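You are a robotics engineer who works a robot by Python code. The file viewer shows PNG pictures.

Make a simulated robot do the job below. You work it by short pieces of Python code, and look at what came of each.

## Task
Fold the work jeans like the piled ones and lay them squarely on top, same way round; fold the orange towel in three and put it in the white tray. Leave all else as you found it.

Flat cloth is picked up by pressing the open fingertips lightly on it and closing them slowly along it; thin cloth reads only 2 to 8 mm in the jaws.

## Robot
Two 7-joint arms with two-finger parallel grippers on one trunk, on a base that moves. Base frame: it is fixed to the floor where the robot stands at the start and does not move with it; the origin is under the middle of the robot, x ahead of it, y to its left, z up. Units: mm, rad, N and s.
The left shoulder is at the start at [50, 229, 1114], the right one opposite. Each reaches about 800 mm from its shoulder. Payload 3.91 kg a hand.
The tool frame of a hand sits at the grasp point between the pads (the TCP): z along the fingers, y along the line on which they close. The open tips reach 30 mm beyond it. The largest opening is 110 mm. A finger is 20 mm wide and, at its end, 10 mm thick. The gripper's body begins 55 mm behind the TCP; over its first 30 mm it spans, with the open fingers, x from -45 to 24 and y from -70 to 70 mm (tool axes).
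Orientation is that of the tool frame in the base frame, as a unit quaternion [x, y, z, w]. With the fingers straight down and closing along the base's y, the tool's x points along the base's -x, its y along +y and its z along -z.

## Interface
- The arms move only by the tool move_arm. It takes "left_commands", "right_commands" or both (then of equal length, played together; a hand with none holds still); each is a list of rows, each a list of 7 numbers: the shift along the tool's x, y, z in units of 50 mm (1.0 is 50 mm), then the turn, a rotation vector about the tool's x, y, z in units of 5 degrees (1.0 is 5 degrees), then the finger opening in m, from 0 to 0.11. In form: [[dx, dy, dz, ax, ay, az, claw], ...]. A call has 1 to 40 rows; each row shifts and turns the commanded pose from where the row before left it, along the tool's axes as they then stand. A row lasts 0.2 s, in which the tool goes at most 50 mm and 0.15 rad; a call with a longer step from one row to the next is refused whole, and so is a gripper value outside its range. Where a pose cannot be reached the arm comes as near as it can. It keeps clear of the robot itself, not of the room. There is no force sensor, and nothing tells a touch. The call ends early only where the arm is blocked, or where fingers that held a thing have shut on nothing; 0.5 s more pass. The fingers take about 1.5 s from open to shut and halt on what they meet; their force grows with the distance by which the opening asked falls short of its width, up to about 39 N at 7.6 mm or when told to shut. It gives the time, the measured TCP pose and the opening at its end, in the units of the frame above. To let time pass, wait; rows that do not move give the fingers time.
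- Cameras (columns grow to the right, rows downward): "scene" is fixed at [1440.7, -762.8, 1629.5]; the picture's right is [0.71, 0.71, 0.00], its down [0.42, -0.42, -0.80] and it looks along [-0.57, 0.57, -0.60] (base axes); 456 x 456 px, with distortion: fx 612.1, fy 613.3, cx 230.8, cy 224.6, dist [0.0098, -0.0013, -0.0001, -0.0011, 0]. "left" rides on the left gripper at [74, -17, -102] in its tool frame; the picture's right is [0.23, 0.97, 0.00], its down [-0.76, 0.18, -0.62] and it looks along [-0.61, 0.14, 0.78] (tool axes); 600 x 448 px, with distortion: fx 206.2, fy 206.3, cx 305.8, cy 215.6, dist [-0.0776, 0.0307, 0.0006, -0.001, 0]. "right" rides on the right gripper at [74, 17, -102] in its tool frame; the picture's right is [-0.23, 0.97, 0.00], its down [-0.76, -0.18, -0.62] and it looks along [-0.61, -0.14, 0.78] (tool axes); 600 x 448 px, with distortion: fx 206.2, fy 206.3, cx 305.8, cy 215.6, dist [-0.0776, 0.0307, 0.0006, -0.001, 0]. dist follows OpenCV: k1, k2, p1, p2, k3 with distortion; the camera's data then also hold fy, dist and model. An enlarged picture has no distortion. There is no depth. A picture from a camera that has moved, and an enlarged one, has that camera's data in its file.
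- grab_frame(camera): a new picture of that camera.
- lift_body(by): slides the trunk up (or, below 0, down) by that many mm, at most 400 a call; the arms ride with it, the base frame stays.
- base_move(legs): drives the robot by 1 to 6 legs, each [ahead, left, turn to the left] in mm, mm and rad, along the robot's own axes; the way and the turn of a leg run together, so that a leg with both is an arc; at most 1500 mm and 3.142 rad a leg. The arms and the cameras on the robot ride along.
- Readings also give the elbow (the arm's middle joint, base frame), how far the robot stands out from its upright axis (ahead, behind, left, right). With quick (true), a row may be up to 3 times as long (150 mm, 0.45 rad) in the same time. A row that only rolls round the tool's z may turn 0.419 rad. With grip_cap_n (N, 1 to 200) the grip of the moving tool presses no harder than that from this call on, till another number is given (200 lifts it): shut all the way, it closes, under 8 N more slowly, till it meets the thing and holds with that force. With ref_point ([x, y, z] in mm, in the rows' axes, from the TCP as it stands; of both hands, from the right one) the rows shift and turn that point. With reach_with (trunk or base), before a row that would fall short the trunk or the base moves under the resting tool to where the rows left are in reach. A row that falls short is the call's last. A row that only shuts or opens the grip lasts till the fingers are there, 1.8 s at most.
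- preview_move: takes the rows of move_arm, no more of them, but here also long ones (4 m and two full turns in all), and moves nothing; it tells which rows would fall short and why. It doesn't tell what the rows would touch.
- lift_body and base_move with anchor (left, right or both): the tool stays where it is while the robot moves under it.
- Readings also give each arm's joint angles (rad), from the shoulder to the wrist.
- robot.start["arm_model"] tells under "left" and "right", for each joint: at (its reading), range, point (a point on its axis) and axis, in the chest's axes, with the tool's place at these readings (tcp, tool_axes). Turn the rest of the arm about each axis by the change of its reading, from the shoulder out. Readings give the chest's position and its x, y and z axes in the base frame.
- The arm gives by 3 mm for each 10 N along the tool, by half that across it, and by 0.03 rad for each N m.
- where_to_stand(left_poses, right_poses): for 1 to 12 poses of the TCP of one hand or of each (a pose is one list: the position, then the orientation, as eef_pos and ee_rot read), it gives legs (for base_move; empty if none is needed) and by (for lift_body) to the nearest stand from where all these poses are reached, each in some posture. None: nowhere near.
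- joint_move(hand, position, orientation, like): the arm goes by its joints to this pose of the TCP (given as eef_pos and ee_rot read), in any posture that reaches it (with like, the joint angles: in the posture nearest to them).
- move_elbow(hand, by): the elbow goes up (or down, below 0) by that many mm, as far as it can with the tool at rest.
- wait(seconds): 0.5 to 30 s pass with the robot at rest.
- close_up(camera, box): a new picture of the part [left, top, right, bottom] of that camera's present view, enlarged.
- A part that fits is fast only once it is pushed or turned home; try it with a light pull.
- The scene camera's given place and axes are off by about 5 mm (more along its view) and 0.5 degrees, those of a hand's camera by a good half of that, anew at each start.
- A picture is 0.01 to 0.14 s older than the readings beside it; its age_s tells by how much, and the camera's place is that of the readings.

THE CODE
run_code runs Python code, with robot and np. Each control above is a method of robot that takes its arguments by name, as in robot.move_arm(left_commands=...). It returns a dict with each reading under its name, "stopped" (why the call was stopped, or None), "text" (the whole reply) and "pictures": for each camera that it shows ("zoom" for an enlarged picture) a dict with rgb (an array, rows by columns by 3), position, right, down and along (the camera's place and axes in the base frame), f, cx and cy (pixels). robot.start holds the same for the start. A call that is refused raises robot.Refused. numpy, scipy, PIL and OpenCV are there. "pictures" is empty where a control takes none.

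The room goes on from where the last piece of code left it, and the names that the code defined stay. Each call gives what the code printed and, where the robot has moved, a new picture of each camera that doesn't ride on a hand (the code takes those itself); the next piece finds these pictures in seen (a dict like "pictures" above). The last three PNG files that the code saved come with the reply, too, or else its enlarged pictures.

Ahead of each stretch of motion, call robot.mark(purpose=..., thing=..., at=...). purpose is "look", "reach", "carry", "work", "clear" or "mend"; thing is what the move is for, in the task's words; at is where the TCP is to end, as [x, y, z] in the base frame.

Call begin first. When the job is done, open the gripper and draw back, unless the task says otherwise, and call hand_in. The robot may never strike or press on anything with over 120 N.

Request:
begin()

```text
The code runs in /workdir/runs/start0.
time_s: 0.0
left_eef_pos: [287.7, 404.7, 1022.2]
left_ee_rot: [-0.002, 1.0, 0.003, -0.001]
left_width: 109.9
left_joint angles: [0.515, 1.97, -0.363, 2.206, 1.953, -1.517, 0.454]
left_elbow: [10.0, 516.8, 1222.9]
right_eef_pos: [419.9, 29.8, 997.3]
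right_ee_rot: [0.004, 1.0, 0.003, 0.0]
right_width: 109.9
right_joint angles: [1.758, 0.178, -1.56, 1.585, -1.384, 1.606, -1.721]
right_elbow: [353.0, -264.1, 1172.0]
trunk travel left (down, up): [-334.0, 169.0]
robot x, y, heading: [0.2, -3.4, 0.003]
stands out: [460.0, 300.0, 590.0, 310.0]
chest position: [-0.0, -0.0, 1114.0]
chest axes: [[1.0, 0.0, 0.0], [0.0, 1.0, 0.0], [0.0, 0.0, 1.0]]
at 0 s; pictures: scene
```

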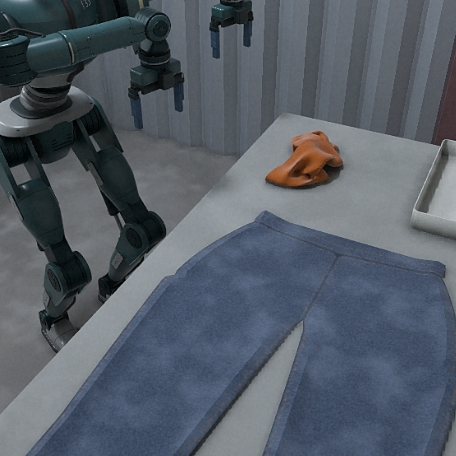

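```python
from PIL import Image
import json
print({k:v for k,v in robot.start.items() if k not in('pictures','text')})
def save(p,name,scale=1):
    im=Image.fromarray(p['rgb'])
    if scale!=1: im=im.resize((int(im.width*scale),int(im.height*scale)),Image.LANCZOS)
    im.save(name)
P={}
for c in ['scene','left','right']:
    r=robot.grab_frame(camera=c)
    p=r['pictures'][c];P[c]=p
    print(c,{k:v for k,v in p.items() if k!='rgb'})
    save(p,c+'.png',2)
```

```text
{'stopped': None, 'time_s': 0.0, 'left_eef_pos': [287.7, 404.7, 1022.2], 'left_ee_rot': [-0.002, 1.0, 0.003, -0.001], 'left_width': 109.9, 'left_joint angles': [0.515, 1.97, -0.363, 2.206, 1.953, -1.517, 0.454], 'left_elbow': [10.0, 516.8, 1222.9], 'right_eef_pos': [419.9, 29.8, 997.3], 'right_ee_rot': [0.004, 1.0, 0.003, 0.0], 'right_width': 109.9, 'right_joint angles': [1.758, 0.178, -1.56, 1.585, -1.384, 1.606, -1.721], 'right_elbow': [353.0, -264.1, 1172.0], 'trunk travel left (down, up)': [-334.0, 169.0], 'robot x, y, heading': [0.2, -3.4, 0.003], 'stands out': [460.0, 300.0, 590.0, 310.0], 'chest position': [-0.0, -0.0, 1114.0], 'chest axes': [[1.0, 0.0, 0.0], [0.0, 1.0, 0.0], [0.0, 0.0, 1.0]], 'arm_model': {'left': {'at': [0.51522, 1.97065, -0.36338, 2.20557, 1.9525, -1.51617, 0.45413], 'range': [[-1.15192, 2.96706], [-0.40143, 2.56563], [-2.56563, 2.56563], [0.03491, 2.51327], [-2.86234, 2.86234], [-2.00713, 2.00713], [-3.00197, 3.00197]], 'point': [[50.0, 164.6, 0.0], [50.0, 229.0, 0.0], [32.2, 314.7, 31.5], [10.0, 517.3, 108.5], [104.8, 492.0, 110.4], [288.1, 403.3, 98.3], [288.0, 403.7, 43.3]], 'axis': [[0.0, -1.0, 0.0], [0.8702, 0.0, 0.4927], [0.1918, -0.9211, -0.3388], [0.115, 0.3639, -0.9243], [-0.8985, 0.4348, 0.0594], [-0.4359, -0.9, -0.0055], [0.002, -0.0071, 1.0]], 'slides': [False, False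, False, False, False, False, False], 'tcp': [287.7, 404.7, -91.7], 'tool_axes': [[-1.0, -0.0031, 0.002], [-0.0031, 1.0, 0.0071], [-0.002, 0.0071, -1.0]]}, 'right': {'at': [1.75824, 0.17767, -1.56085, 1.58511, -1.38457, 1.60588, -1.72055], 'range': [[-1.15192, 2.96706], [-0.40143, 2.56563], [-2.56563, 2.56563], [0.03491, 2.51327], [-2.86234, 2.86234], [-2.00713, 2.00713], [-3.00197, 3.00197]], 'point': [[50.0, -164.6, 0.0], [50.0, -229.0, 0.0], [139.9, -245.4, 17.1], [353.2, -264.1, 57.7], [387.8, -172.7, 65.2], [420.0, 28.6, 73.4], [420.0, 28.9, 18.4]], 'axis': [[0.0, -1.0, 0.0], [0.1863, 0.0, -0.9825], [0.967, -0.1768, 0.1834], [-0.188, -0.0098, 0.9821], [0.158, 0.9866, 0.0401], [-0.9874, 0.1581, 0.001], [-0.0002, 0.0052, -1.0]], 'slides': [False, False, False, False, False, False, False], 'tcp': [420.0, 29.6, -116.6], 'tool_axes': [[-1.0, 0.0091, 0.0003], [0.0091, 0.9999, 0.0052], [-0.0002, 0.0052, -1.0]]}}}
scene {'position': array([1440.7, -762.8, 1629.5]), 'right': array([0.7068, 0.7074, 0.    ]), 'down': array([ 0.4225, -0.4221, -0.8021]), 'along': array([-0.5674,  0.5669, -0.5972]), 'f': 612.1, 'cx': 230.8, 'cy': 224.6, 'fy': 613.3, 'dist': array([ 0.0098, -0.0013, -0.0001, -0.0011,  0.    ]), 'model': 'radial', 'age_s': 0.102}
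left {'position': array([ 215.8,  386.4, 1125.3]), 'right': array([-0.2304,  0.9731,  0.0087]), 'down': array([0.7621, 0.1748, 0.6234]), 'along': array([ 0.6052,  0.1502, -0.7817]), 'f': 206.2, 'cx': 305.8, 'cy': 215.6, 'fy': 206.3, 'dist': array([-0.0776,  0.0307,  0.0006, -0.001 ,  0.    ]), 'model': 'radial', 'age_s': 0.089}
right {'position': array([ 345.9,   46.8, 1099.5]), 'right': array([0.236 , 0.9717, 0.0065]), 'down': array([ 0.76  , -0.1888,  0.6219]), 'along': array([ 0.6055, -0.1419, -0.783 ]), 'f': 206.2, 'cx': 305.8, 'cy': 215.6, 'fy': 206.3, 'dist': array([-0.0776,  0.0307,  0.0006, -0.001 ,  0.    ]), 'model': 'radial', 'age_s': 0.098}
at 0 s; pictures: scene.png, left.png, right.png
```

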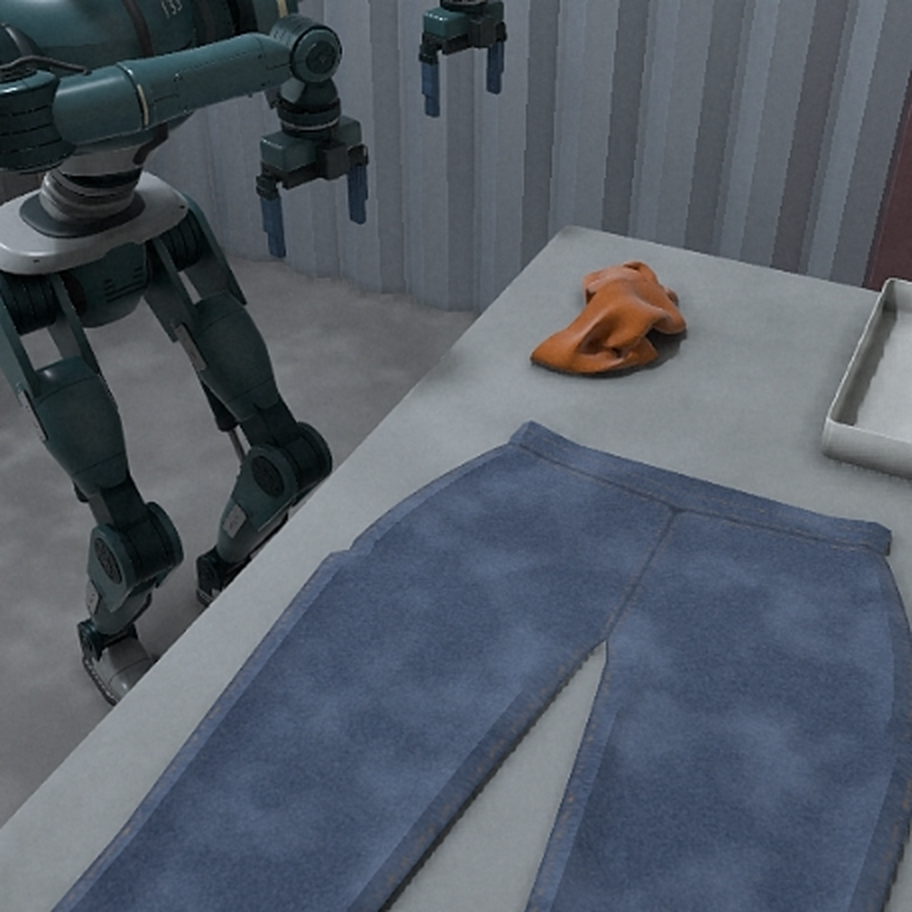

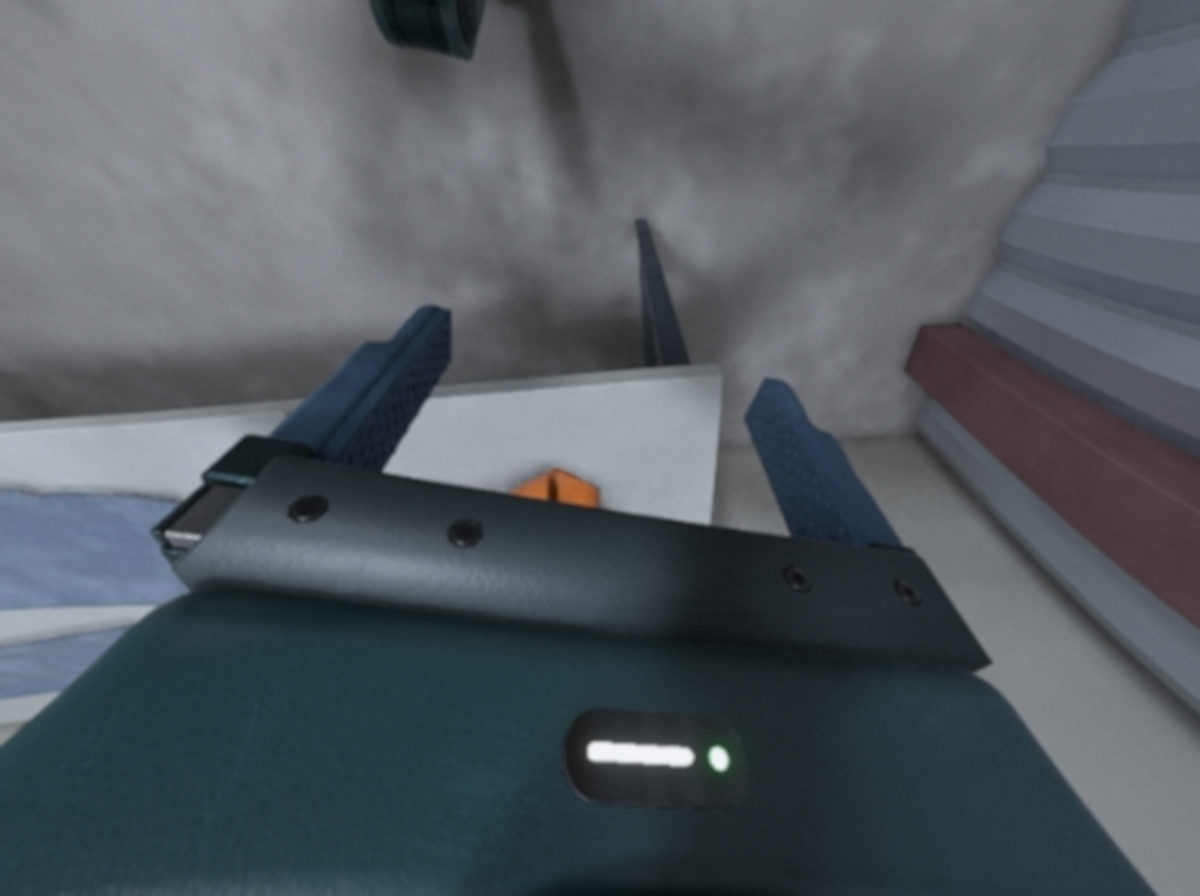

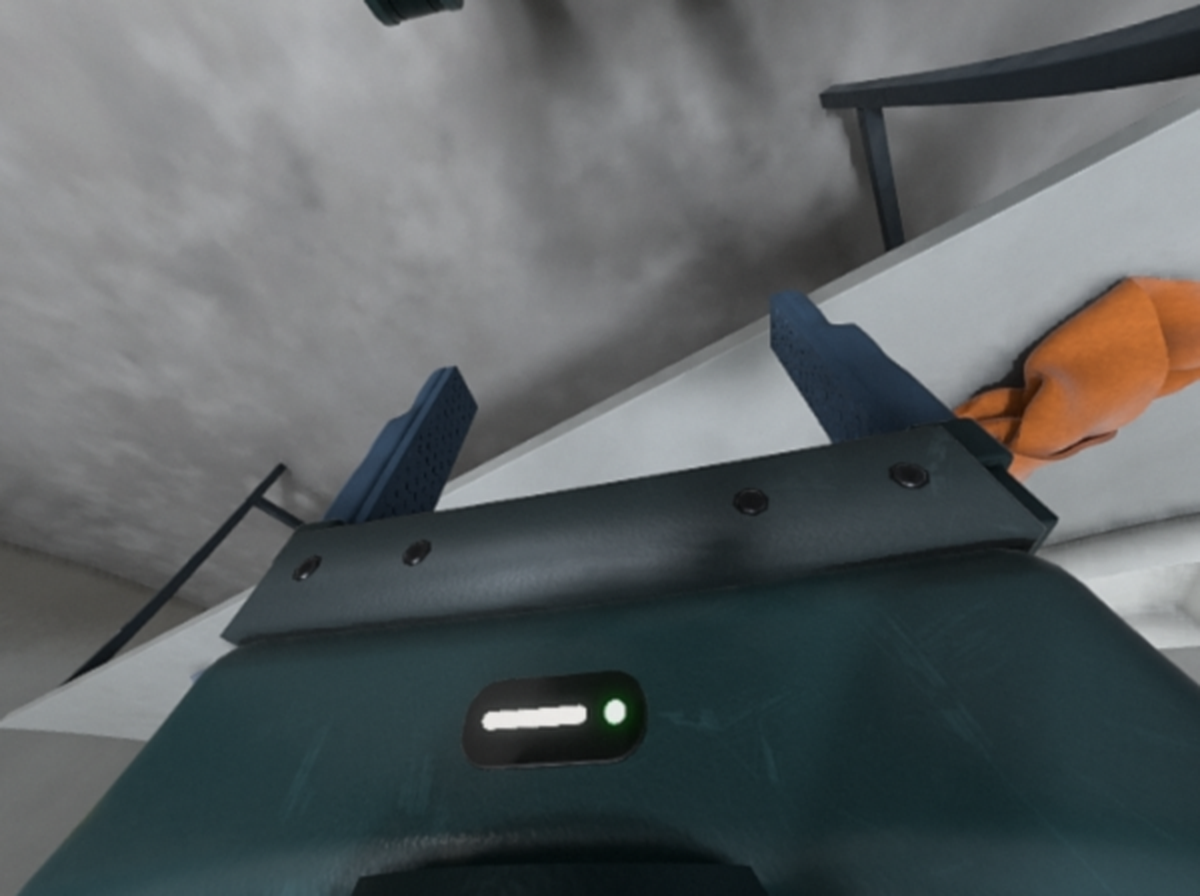

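```python
import cv2
from scipy.spatial.transform import Rotation as Rot, Slerp
def Kof(p):
    K=np.array([[p['f'],0,p['cx']],[0,p.get('fy',p['f']),p['cy']],[0,0,1.]])
    d=np.array(p.get('dist',np.zeros(5)),float) if p.get('dist') is not None else np.zeros(5)
    return K,d
def Rcam(p):
    R=np.array([p['right'],p['down'],p['along']],float).T
    u,s,vt=np.linalg.svd(R);return u@vt
def ray(p,uv):
    K,d=Kof(p)
    n=cv2.undistortPointsIter(np.array(uv,float).reshape(-1,1,2),K,d,None,None,(3,100,1e-9)).reshape(-1,2)
    v=np.c_[n,np.ones(len(n))]@Rcam(p).T
    return v/np.linalg.norm(v,axis=1)[:,None]
def onz(p,uv,z):
    v=ray(p,uv);o=np.array(p['position'],float)
    r=o+v*((z-o[2])/v[:,2])[:,None]
    return r[0] if np.array(uv).ndim==1 else r
def proj(p,X):
    X=np.array(X,float).reshape(-1,3);K,d=Kof(p)
    c=(X-p['position'])@Rcam(p)
    uv,_=cv2.projectPoints(c,np.zeros(3),np.zeros(3),K,d)
    return uv.reshape(-1,2)
def tri(obs):
    A=np.zeros((3,3));b=np.zeros(3)
    for p,uv in obs:
        v=ray(p,uv)[0];M=np.eye(3)-np.outer(v,v);A+=M;b+=M@p['position']
    X=np.linalg.solve(A,b)
    return X,[np.round(proj(p,X)[0]-uv,1) for p,uv in obs]
np.set_printoptions(precision=1,suppress=True)
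print(tri([(P['scene'],(284,113)),(P['left'],(360.5,187))]))
for z in (720,740,760,780):
    print(z,onz(P['scene'],[(284,113),(166,236),(0,415)],z),onz(P['left'],[(360.5,187),(220,197),(0,216)],z),onz(P['right'],[(600,54),(410,153),(222,254),(0,362)],z))
r=robot.close_up(camera='scene',box=[240,100,380,220]);save(r['pictures']['zoom'],'z.png')
```

```text
(array([376. , 527.4, 805.4]), [array([ 0.4, -0.3]), array([-0.5, -0.7])])
720 [[ 266.1  658.4  720. ]
 [ 498.2  -43.3  720. ]
 [ 685.4 -579.4  720. ]] [[ 420.2  566.9  720. ]
 [ 520.1  253.8  720. ]
 [ 701.5 -283.5  720. ]] [[  450.6   464.9   720. ]
 [  537.4   211.    720. ]
 [  715.9  -281.1   720. ]
 [ 1186.8 -1753.4   720. ]]
740 [[ 292.   627.1  740. ]
 [ 518.9  -59.2  740. ]
 [ 702.  -583.4  740. ]] [[ 410.1  558.   740. ]
 [ 505.1  260.3  740. ]
 [ 677.5 -250.4  740. ]] [[  445.1   442.9   740. ]
 [  527.3   202.4   740. ]
 [  696.4  -263.8   740. ]
 [ 1142.5 -1658.5   740. ]]
760 [[ 317.8  595.9  760. ]
 [ 539.6  -75.   760. ]
 [ 718.6 -587.5  760. ]] [[ 400.   549.1  760. ]
 [ 490.1  266.9  760. ]
 [ 653.5 -217.4  760. ]] [[  439.6   420.9   760. ]
 [  517.2   193.7   760. ]
 [  676.9  -246.6   760. ]
 [ 1098.2 -1563.7   760. ]]
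780 [[ 343.6  564.6  780. ]
 [ 560.4  -90.8  780. ]
 [ 735.2 -591.5  780. ]] [[ 390.   540.2  780. ]
 [ 475.1  273.4  780. ]
 [ 629.6 -184.3  780. ]] [[  434.1   398.8   780. ]
 [  507.1   185.1   780. ]
 [  657.4  -229.3   780. ]
 [ 1053.9 -1468.8   780. ]]
at 0 s; pictures: z.png
```

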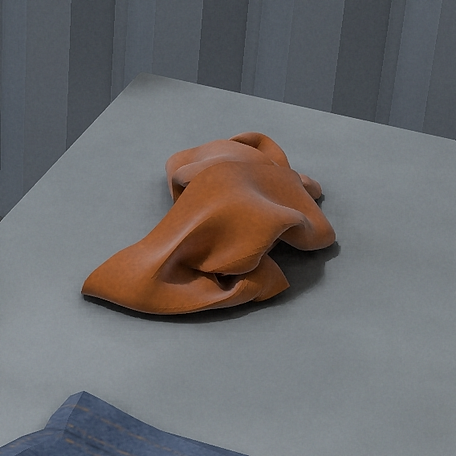

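```python
for z in (795,800,805,810):
    a=onz(P['scene'],[(284,113),(166,236),(0,415),(456,149)],z);b=onz(P['left'],[(360.5,187),(220,197),(0,216),(356,262)],z);c=onz(P['right'],[(600,54),(410,153),(222,254),(0,362)],z)
    print(z,a.tolist(),b.tolist(),c.tolist(),sep='\n')
```

```text
795
[[363.00597645439643, 541.205522190681, 795.0], [575.8962913046496, -102.66931354575308, 795.0], [747.677956385081, -594.5162517026582, 795.0], [838.8575106592634, 709.117899284445, 795.0]]
[[382.39480091899145, 533.5145988367485, 795.0], [463.78975761270635, 278.33071156819585, 795.0], [611.5973969308502, -159.52254271691993, 795.0], [589.114522538466, 608.360942097725, 795.0]]
[[429.9441180013064, 382.3110617073026, 795.0], [499.53369240760526, 178.587072181265, 795.0], [642.7459506619181, -216.31563388682514, 795.0], [1020.6342343785514, -1397.6275862812893, 795.0]]
800
[[369.46310062183557, 533.3924273902576, 800.0], [581.077859361542, -106.62456031899603, 800.0], [751.8302754001495, -595.5245425852067, 800.0000000000001], [842.4635171861703, 700.2987387135374, 800.0]]
[[379.8729298787403, 531.2876142948661, 800.0], [460.03574977721274, 279.96663782359707, 800.0], [605.6059134774616, -151.25850180385726, 800.0], [583.4633792968907, 605.0009520568875, 800.0]]
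[[428.5640832229598, 376.8018488713863, 800.0], [497.0109716784163, 176.4230808482393, 800.0], [637.8716329170591, -211.99518012842077, 800.0], [1009.5548545036983, -1373.9095635180495, 800.0]]
805
[[375.9202247892747, 525.5793325898339, 805.0], [586.2594274184345, -110.57980709223898, 805.0], [755.9825944152178, -596.5328334677552, 804.9999999999999], [846.069523713077, 691.4795781426301, 805.0]]
[[377.35105883848917, 529.0606297529837, 805.0], [456.2817419417192, 281.6025640789983, 805.0], [599.614430024073, -142.99446089079458, 805.0], [577.8122360553153, 601.64096201605, 805.0]]
[[427.18404844461327, 371.29263603546997, 805.0], [494.48825094922734, 174.25908951521362, 805.0], [632.9973151721999, -207.67472637001646, 805.0], [998.4754746288453, -1350.1915407548101, 805.0]]
810
[[382.37734895671406, 517.7662377894105, 810.0], [591.4409954753269, -114.53505386548193, 810.0], [760.1349134302862, -597.5411243503037, 810.0], [849.6755302399837, 682.6604175717227, 810.0]]
[[374.82918779823797, 526.8336452111014, 810.0], [452.5277341062256, 283.2384903343995, 810.0], [593.6229465706845, -134.7304199777319, 810.0], [572.16109281374, 598.2809719752125, 810.0]]
[[425.80401366626666, 365.7834231995537, 810.0], [491.96553022003843, 172.09509818218794, 810.0], [628.1229974273408, -203.3542726116121, 810.0], [987.3960947539922, -1326.4735179915706, 810.0]]
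at 0 s; pictures: none, as the robot has not moved
```

```python
from PIL import ImageDraw
TH=np.radians(18.7);C0=np.array([376.,527.]);ZT=806.
EA=np.array([np.cos(TH),np.sin(TH)]);EL=np.array([-np.sin(TH),np.cos(TH)])
def T2B(a,l,z=None):
    xy=C0+a*EA+l*EL
    return np.array([xy[0],xy[1],ZT if z is None else z])
def B2T(X):
    X=np.array(X,float);d=X[...,:2]-C0
    return np.stack([d@EA,d@EL,X[...,2]],-1)
def ortho(p,ar=(-100,1000),lr=(-2100,100),s=0.6,z=None,grid=100,mask=None,raw=False):
    z=ZT if z is None else z
    H=int((ar[1]-ar[0])*s);W=int((lr[1]-lr[0])*s)
    a=ar[1]-(np.arange(H)+.5)/s;l=lr[1]-(np.arange(W)+.5)/s
    A,L=np.meshgrid(a,l,indexing='ij')
    X=np.stack([C0[0]+A*EA[0]+L*EL[0],C0[1]+A*EA[1]+L*EL[1],np.full_like(A,z)],-1).reshape(-1,3)
    c=(X-p['position'])@Rcam(p);K,d=Kof(p)
    zz=np.maximum(c[:,2],1e-3);x=c[:,0]/zz;y=c[:,1]/zz;r2=x*x+y*y
    bad=(c[:,2]<=1)|(r2>5)
    f=1+d[0]*r2+d[1]*r2*r2
    xd=x*f+2*d[2]*x*y+d[3]*(r2+2*x*x);yd=y*f+d[2]*(r2+2*y*y)+2*d[3]*x*y
    u=K[0,0]*xd+K[0,2];v=K[1,1]*yd+K[1,2];u[bad]=-10;v[bad]=-10
    im=cv2.remap(np.ascontiguousarray(p['rgb']),u.reshape(H,W).astype(np.float32),v.reshape(H,W).astype(np.float32),cv2.INTER_CUBIC)
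    if raw: return im
    return gridim(im,ar,lr,s,grid)
def gridim(im,ar,lr,s,grid=100):
    im=Image.fromarray(im);W,H=im.size
    if grid:
        dr=ImageDraw.Draw(im,'RGBA')
        for a in range(int(np.ceil(ar[0]/grid))*grid,int(ar[1])+1,grid):
            y=(ar[1]-a)*s;dr.line([(0,y),(W,y)],fill=(255,255,0,70));dr.text((2,y),str(a),fill=(255,255,0,255))
        for l in range(int(np.ceil(lr[0]/grid))*grid,int(lr[1])+1,grid):
            x=(lr[1]-l)*s;dr.line([(x,0),(x,H)],fill=(255,255,0,70));dr.text((x+2,2),str(l),fill=(255,255,0,255))
    return im
ortho(P['scene'],ar=(-100,900),lr=(-1400,100),s=0.9).save('o.png')
ortho(P['left'],ar=(-100,1200),lr=(-2200,100),s=0.5).save('o2.png')
r=robot.close_up(camera='left',box=[0,200,160,400]);save(r['pictures']['zoom'],'z.png')
```

```text
at 0 s; pictures: o.png, o2.png, z.png
```

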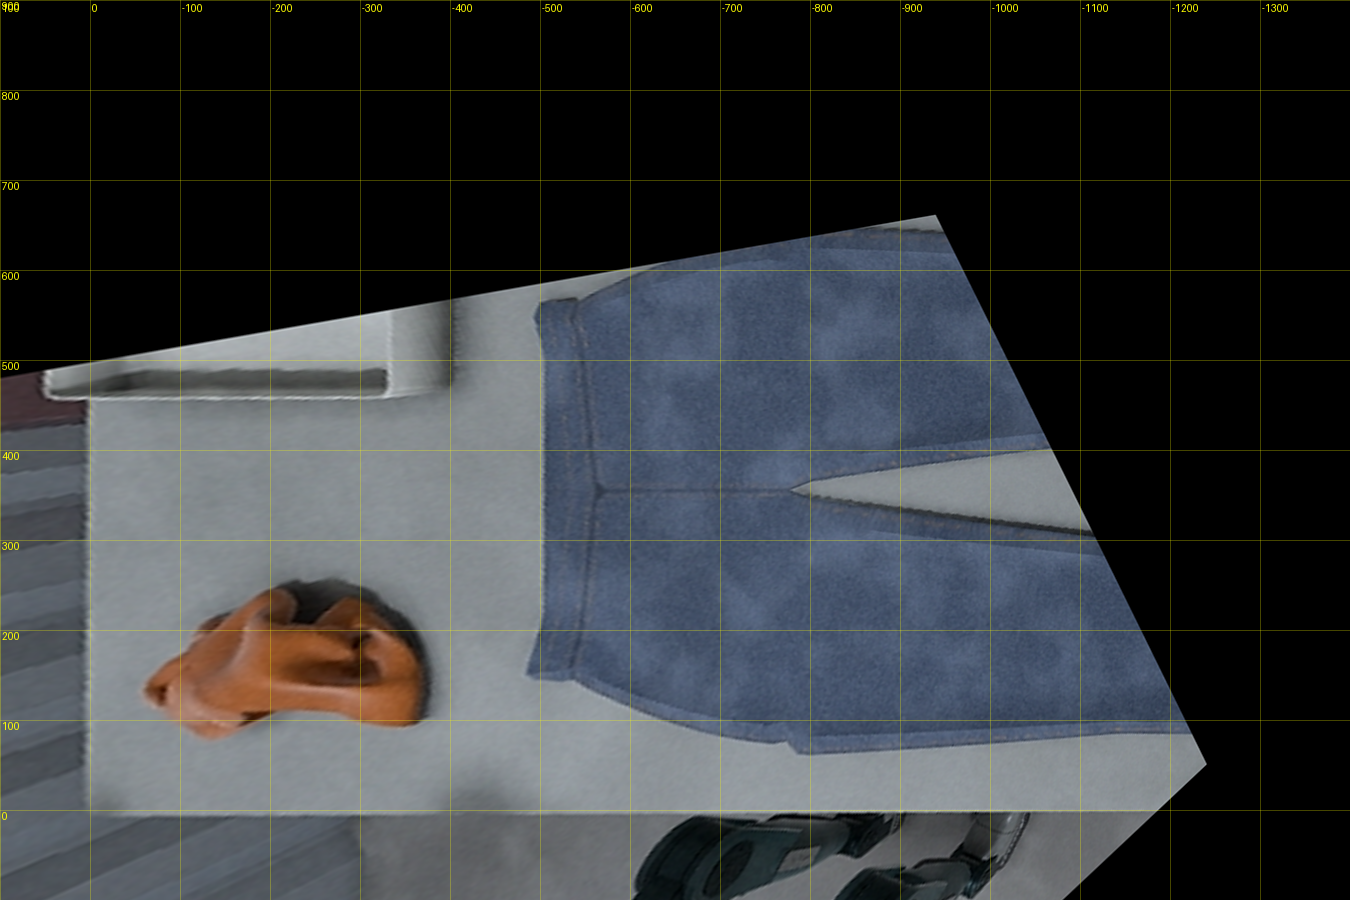

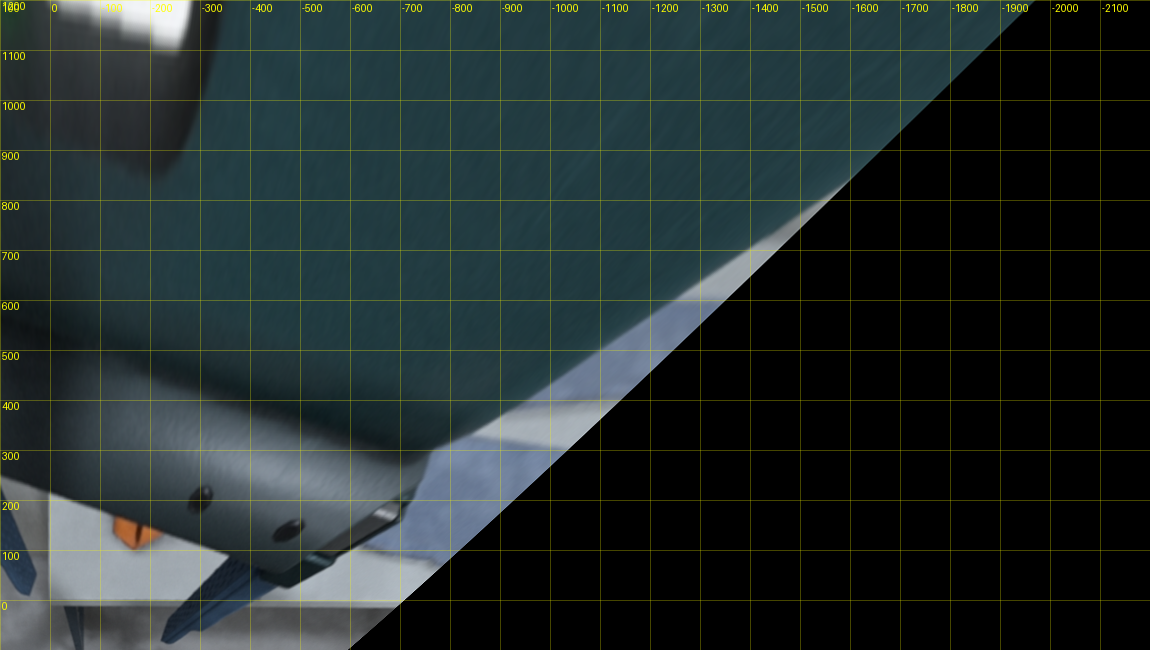

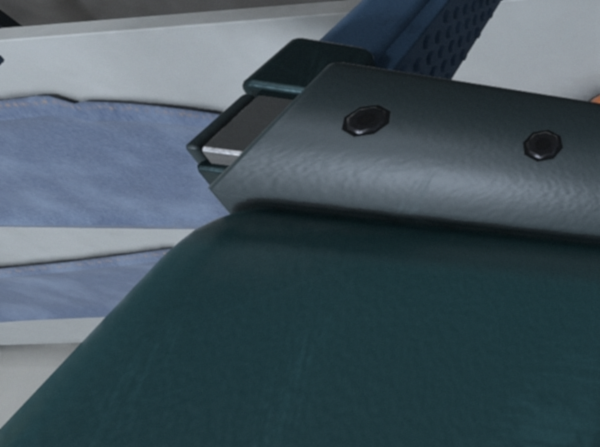

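```python
S=dict(robot.start)
def upd(r):
    for k,v in r.items():
        if k not in('pictures','text'): S[k]=v
    return r
def pose(h): return np.array(S[h+'_eef_pos'],float),Rot.from_quat(S[h+'_ee_rot'])
R0=Rot.from_quat([0,1,0,0])
def ori(yaw=0,pitch=0,roll=0,spin=0,base=None):
    # yaw about z (deg, from table axis), pitch: fingers lean forward, roll: fingers lean to left, spin about own z
    b=TH if base is None else base
    return Rot.from_euler('z',b+np.radians(yaw))*Rot.from_euler('x',np.radians(roll))*Rot.from_euler('y',-np.radians(pitch))*R0*Rot.from_euler('z',np.radians(spin))
def rows_from(p,R,seq):
    rows=[]
    for (q,Q,w) in seq:
        d=R.inv().apply(np.array(q)-p)/50;rv=np.degrees((R.inv()*Q).as_rotvec())/5
        rows.append([*map(float,d),*map(float,rv),float(w)]);p,R=np.array(q,float),Q
    return rows
def nsteps(p,R,q,Q,v=45,av=0.14):
    return max(1,int(np.ceil(max(np.linalg.norm(np.array(q)-p)/v,(R.inv()*Q).magnitude()/av))))
def lin(p,R,q,Q,w,n,w0=None):
    sl=Slerp([0,1],Rot.concatenate([R,Q]));q=np.array(q,float)
    return [(p+(q-p)*t,sl(t),w if w0 is None else w0+(w-w0)*t) for t in np.arange(1,n+1)/n]
def plan(wp,v=45,av=0.14):
    # wp: dict hand -> list of (pos,Rot,width[,v])
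    hs=list(wp);cur={h:pose(h) for h in hs};seq={h:[] for h in hs}
    for i in range(len(wp[hs[0]])):
        n=max(nsteps(*cur[h],wp[h][i][0],wp[h][i][1],wp[h][i][3] if len(wp[h][i])>3 else v,av) for h in hs)
        for h in hs:
            q,Q,w=wp[h][i][:3];seq[h]+=lin(*cur[h],q,Q,w,n);cur[h]=(np.array(q,float),Q)
    return seq
def torows(seq): return {h+'_commands':rows_from(*pose(h),s) for h,s in seq.items()}
def show():
    for h in('left','right'):
        p,R=pose(h);print(h,'T',B2T(p),'w',S[h+'_width'],'zaxis',np.round(Rot.from_euler('z',-TH).apply(R.apply([0,0,1])),2).tolist(),'q',S[h+'_joint angles'],'elbow',B2T(S[h+'_elbow']))
    b=S['robot x, y, heading'];print('base T',B2T([b[0],b[1],S['chest position'][2]]),'head',round(np.degrees(b[2]-TH),1),'out',S['stands out'],'t',S['time_s'],'stopped',S['stopped'])
def run(seq,**k):
    rows=torows(seq);n=len(next(iter(rows.values())))
    assert n<=40,n
    r=upd(robot.move_arm(**rows,**k))
    if r['stopped']: print('STOP',r['text'])
    return r
def prev(seq):
    r=robot.preview_move(**torows(seq));print(r['text']);return r
def grab(c):
    return robot.grab_frame(camera=c)['pictures'][c]
Q=ori(pitch=15,base=0)
seq=plan({'left':[([370,230,1230],Q,0.11)],'right':[([370,-230,1230],Q,0.11)]})
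prev(seq)
for a in (400,500,600,650):
  for pit in (0,30,45):
    r=robot.where_to_stand(left_poses=[[*T2B(a,-700,840),*ori(pitch=pit).as_quat()]],right_poses=[[*T2B(a,-1300,840),*ori(pitch=pit).as_quat()]]);print(a,pit,r['text'])
```

```text
every row is in reach
400 0 legs: [[525.0, -375.0, 0.0], [0.0, 0.0, 0.262]]
by: -100.0
400 30 legs: [[525.0, -375.0, 0.0], [0.0, 0.0, 0.262]]
by: 0.0
400 45 legs: [[525.0, -450.0, 0.0]]
by: 0.0
500 0 legs: None
by: None
500 30 legs: [[525.0, -375.0, 0.0], [0.0, 0.0, 0.262]]
by: -100.0
500 45 legs: [[525.0, -375.0, 0.0], [0.0, 0.0, 0.262]]
by: -100.0
600 0 legs: None
by: None
600 30 legs: None
by: None
600 45 legs: None
by: None
650 0 legs: None
by: None
650 30 legs: None
by: None
650 45 legs: None
by: None
at 0 s; pictures: scene
```

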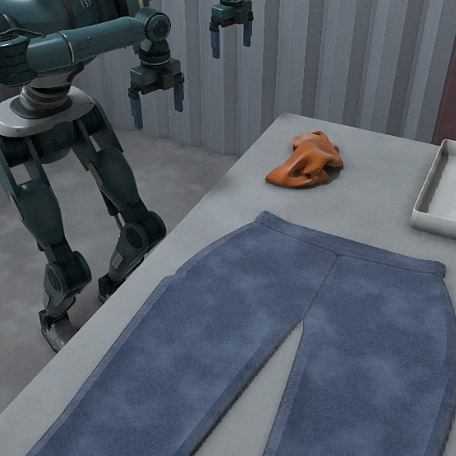

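```python
def drive(a,l,head=0,**k):
    b=S['robot x, y, heading'];t=T2B(a,l)[:2]-np.array(b[:2]);h=b[2]
    dth=TH+np.radians(head)-h
    loc=np.array([[np.cos(h),np.sin(h)],[-np.sin(h),np.cos(h)]])@t
    if abs(dth)>1e-4:
        V=np.array([[np.sin(dth),-(1-np.cos(dth))],[1-np.cos(dth),np.sin(dth)]])/dth
        loc=np.linalg.solve(V,loc)
    r=upd(robot.base_move(legs=[[float(loc[0]),float(loc[1]),float(dth)]],**k))
    if r['stopped']: print('STOP',r['text'])
    return r
robot.mark(purpose='look',thing='piled jeans and work jeans',at=T2B(120,-1260,1230).tolist())
run(seq);show()
drive(-250,-1030);show()
for c in('left','right'):
    P[c]=grab(c);save(P[c],c+'.png',2)
```

```text
left T [-101.4 -280.1 1230.3] w 109.9 zaxis [0.24, -0.08, -0.97] q [-0.194, 2.393, 0.846, 1.826, 2.318, -1.571, 0.782] elbow [-285.3   -6.9 1344. ]
right T [-248.8 -714.8 1230.7] w 109.9 zaxis [0.24, -0.09, -0.97] q [2.452, 0.895, -1.627, 1.829, -1.075, 1.88, -2.142] elbow [-497.7 -871.4 1275. ]
base T [-526.  -381.9 1114.1] head -18.5 out [400.0, 300.0, 500.0, 520.0] t 2.1 stopped None
left T [ 121.8 -790.1 1229.9] w 109.9 zaxis [0.26, -0.0, -0.97] q [-0.192, 2.389, 0.845, 1.829, 2.318, -1.569, 0.78] elbow [-137.9 -587.9 1343.8]
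right T [  117.  -1249.8  1230.8] w 109.9 zaxis [0.26, -0.0, -0.97] q [2.45, 0.895, -1.623, 1.829, -1.075, 1.878, -2.142] elbow [  -70.2 -1476.4  1275.1]
base T [ -251.1 -1018.1  1114.2] head -0.6 out [400.0, 300.0, 500.0, 520.0] t 7.8 stopped None
at 8 s; pictures: scene, left.png, right.png
```

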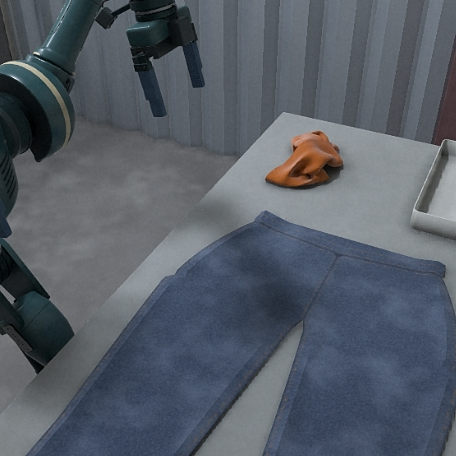

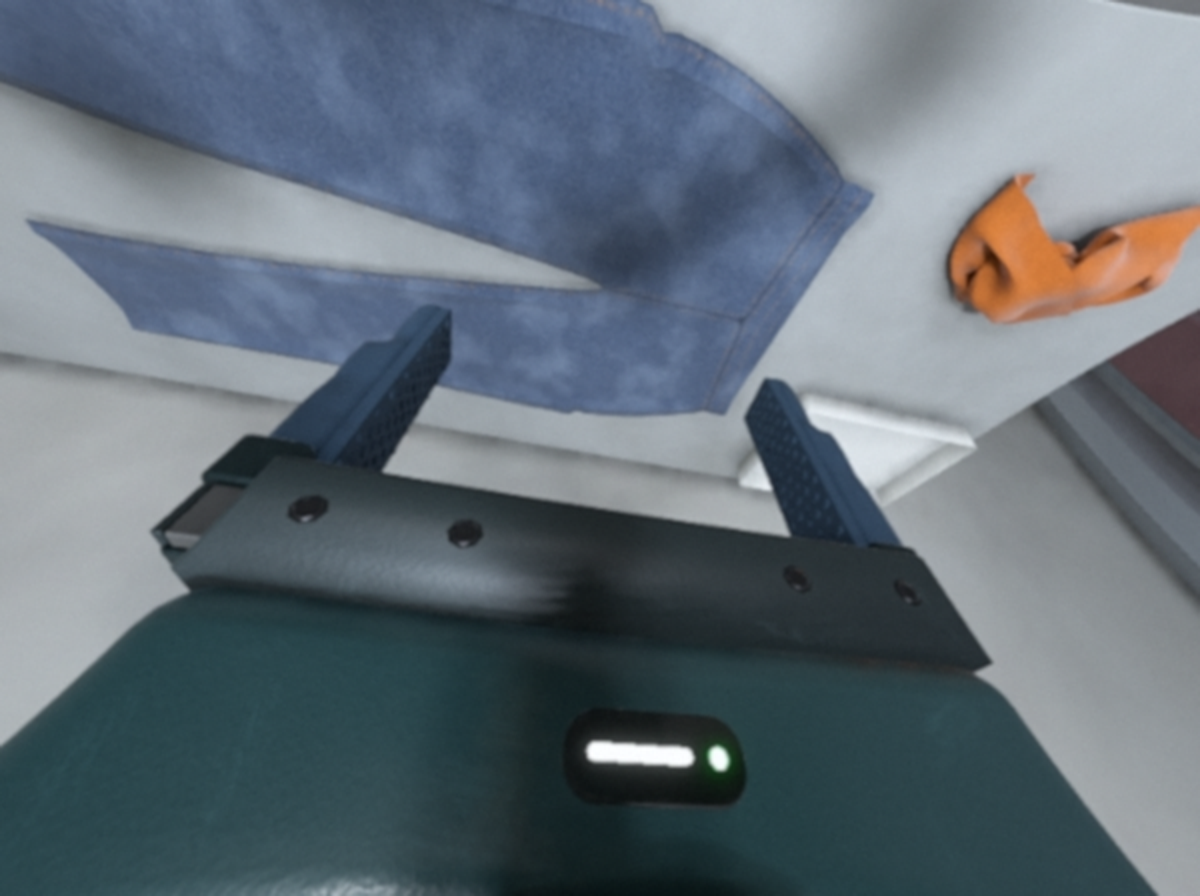

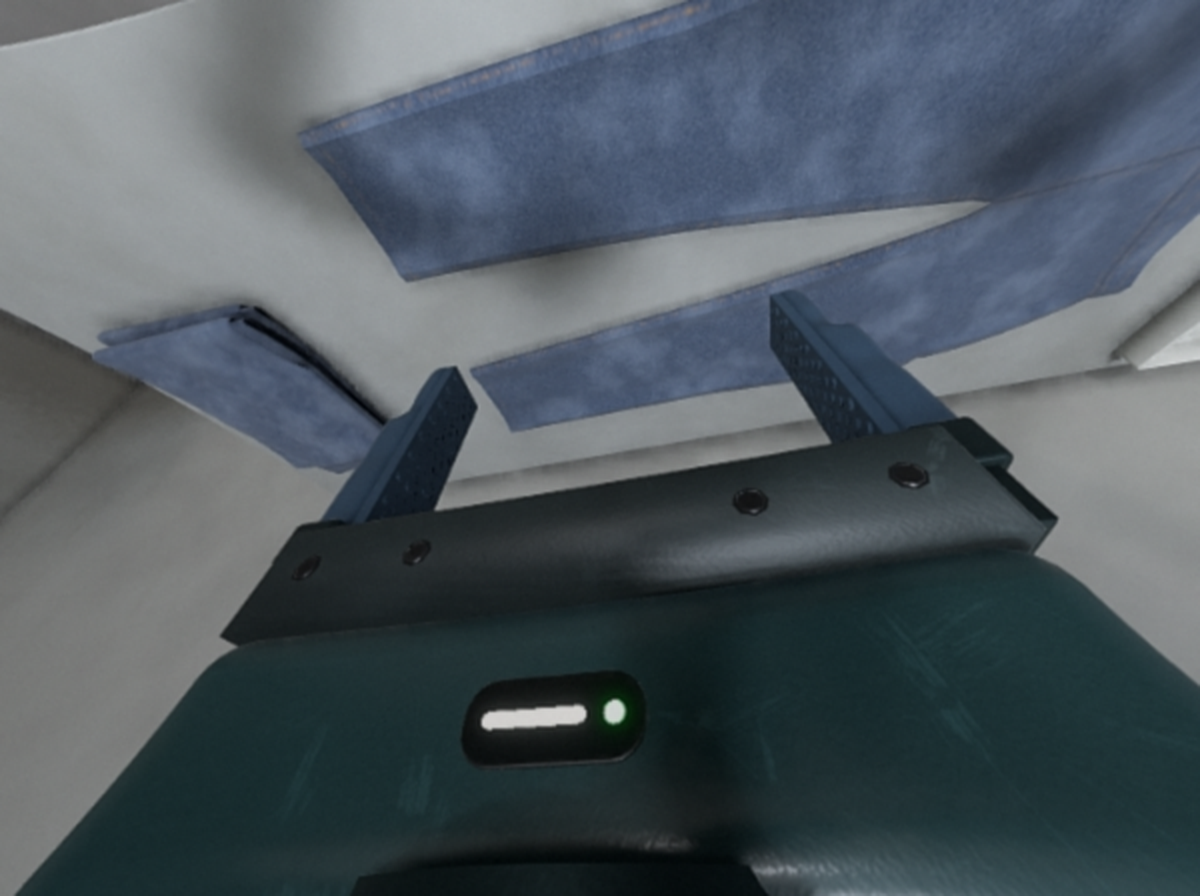

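```python
ortho(P['right'],ar=(-50,900),lr=(-2250,-400),s=0.8).save('o.png')
ortho(P['left'],ar=(-50,900),lr=(-1700,100),s=0.8).save('o2.png')
r=robot.close_up(camera='right',box=[35,130,215,265]);Z=r['pictures']['zoom'];save(Z,'z.png',2)
PL1,PR1=P['left'],P['right']
```

```text
at 8 s; pictures: o.png, o2.png, z.png
```

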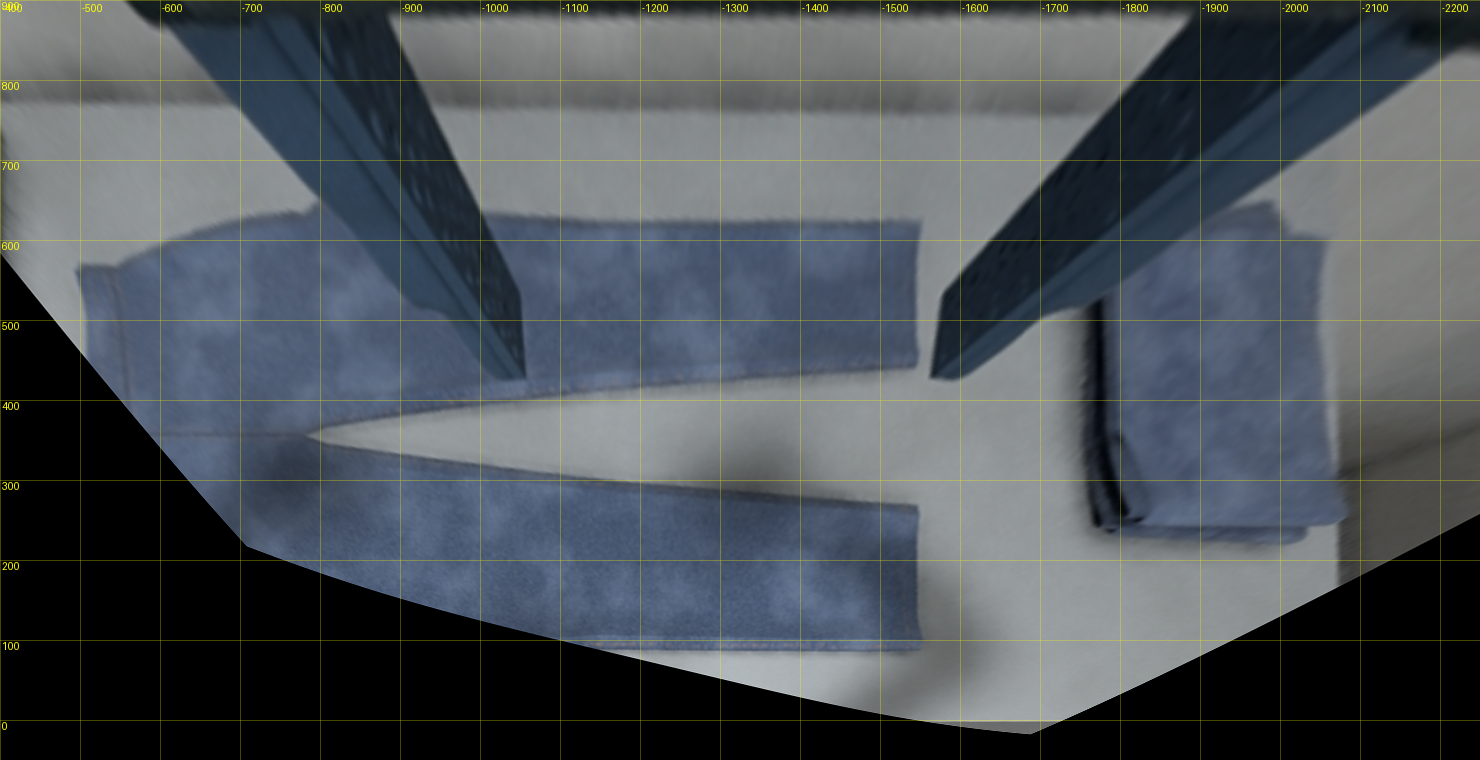

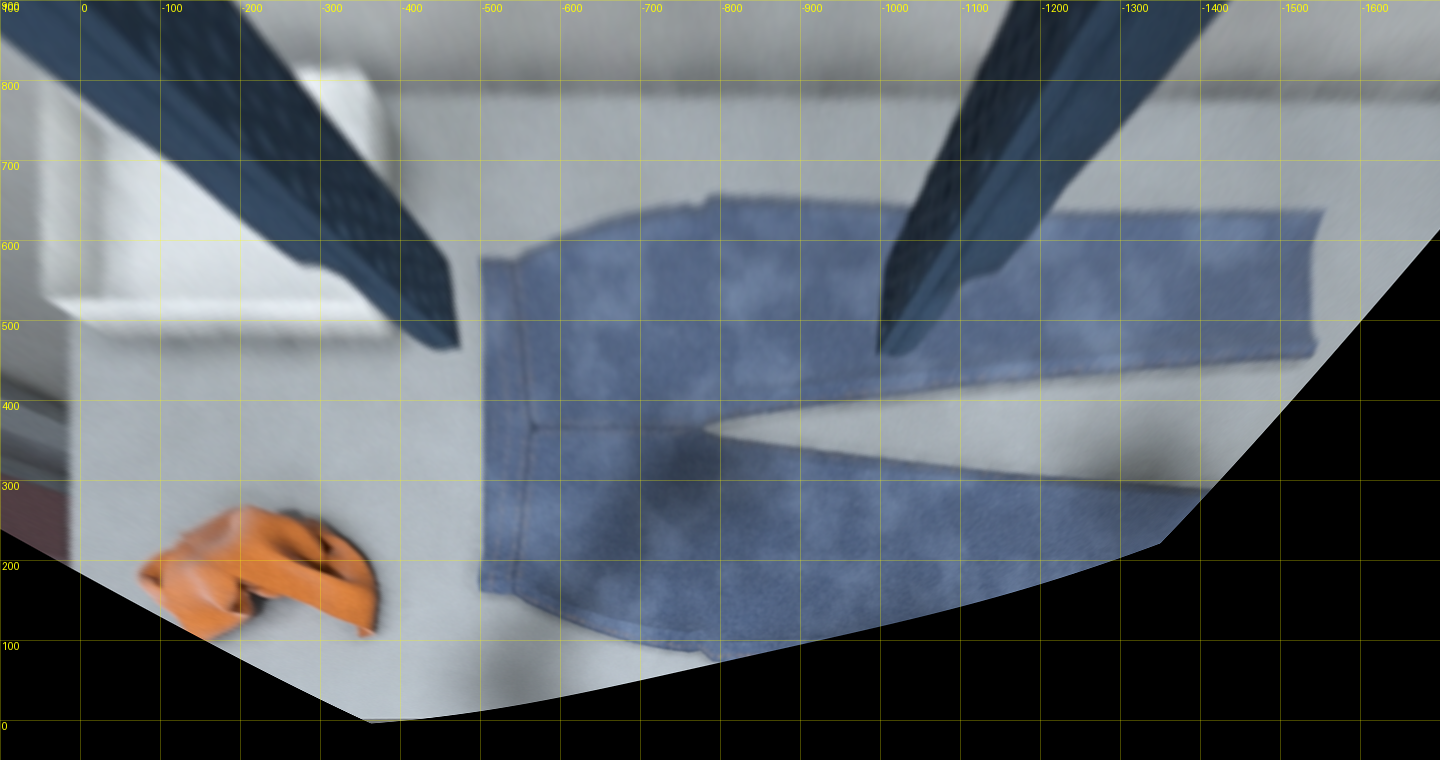

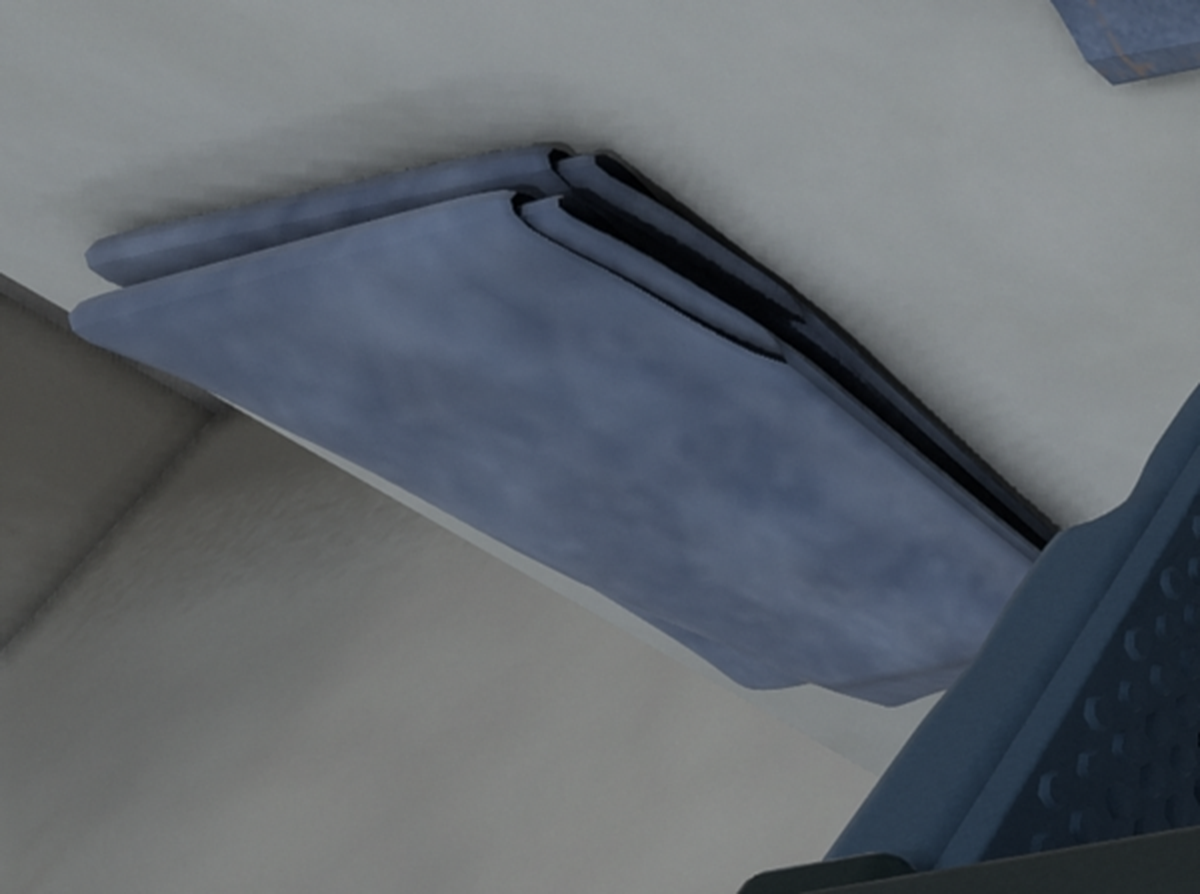

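```python
def zoom(c,box,name='z.png',gamma=1.0,scale=2,rot=False):
    Z=robot.close_up(camera=c,box=[int(x) for x in box])['pictures']['zoom']
    im=(255*np.clip(Z['rgb']/np.percentile(Z['rgb'],99.5),0,1)**gamma).astype(np.uint8)
    if rot: im=im[::-1,::-1]
    Image.fromarray(im).resize((int(im.shape[1]*scale),int(im.shape[0]*scale)),Image.LANCZOS).save(name);return Z
zoom('right',[105,145,185,205],'z1.png',0.6,rot=True)
zoom('right',[125,190,205,250],'z2.png',0.8,rot=True)
zoom('left',[0,130,120,220],'z3.png',0.8,rot=True)
```

```text
at 8 s; pictures: z1.png, z2.png, z3.png
```

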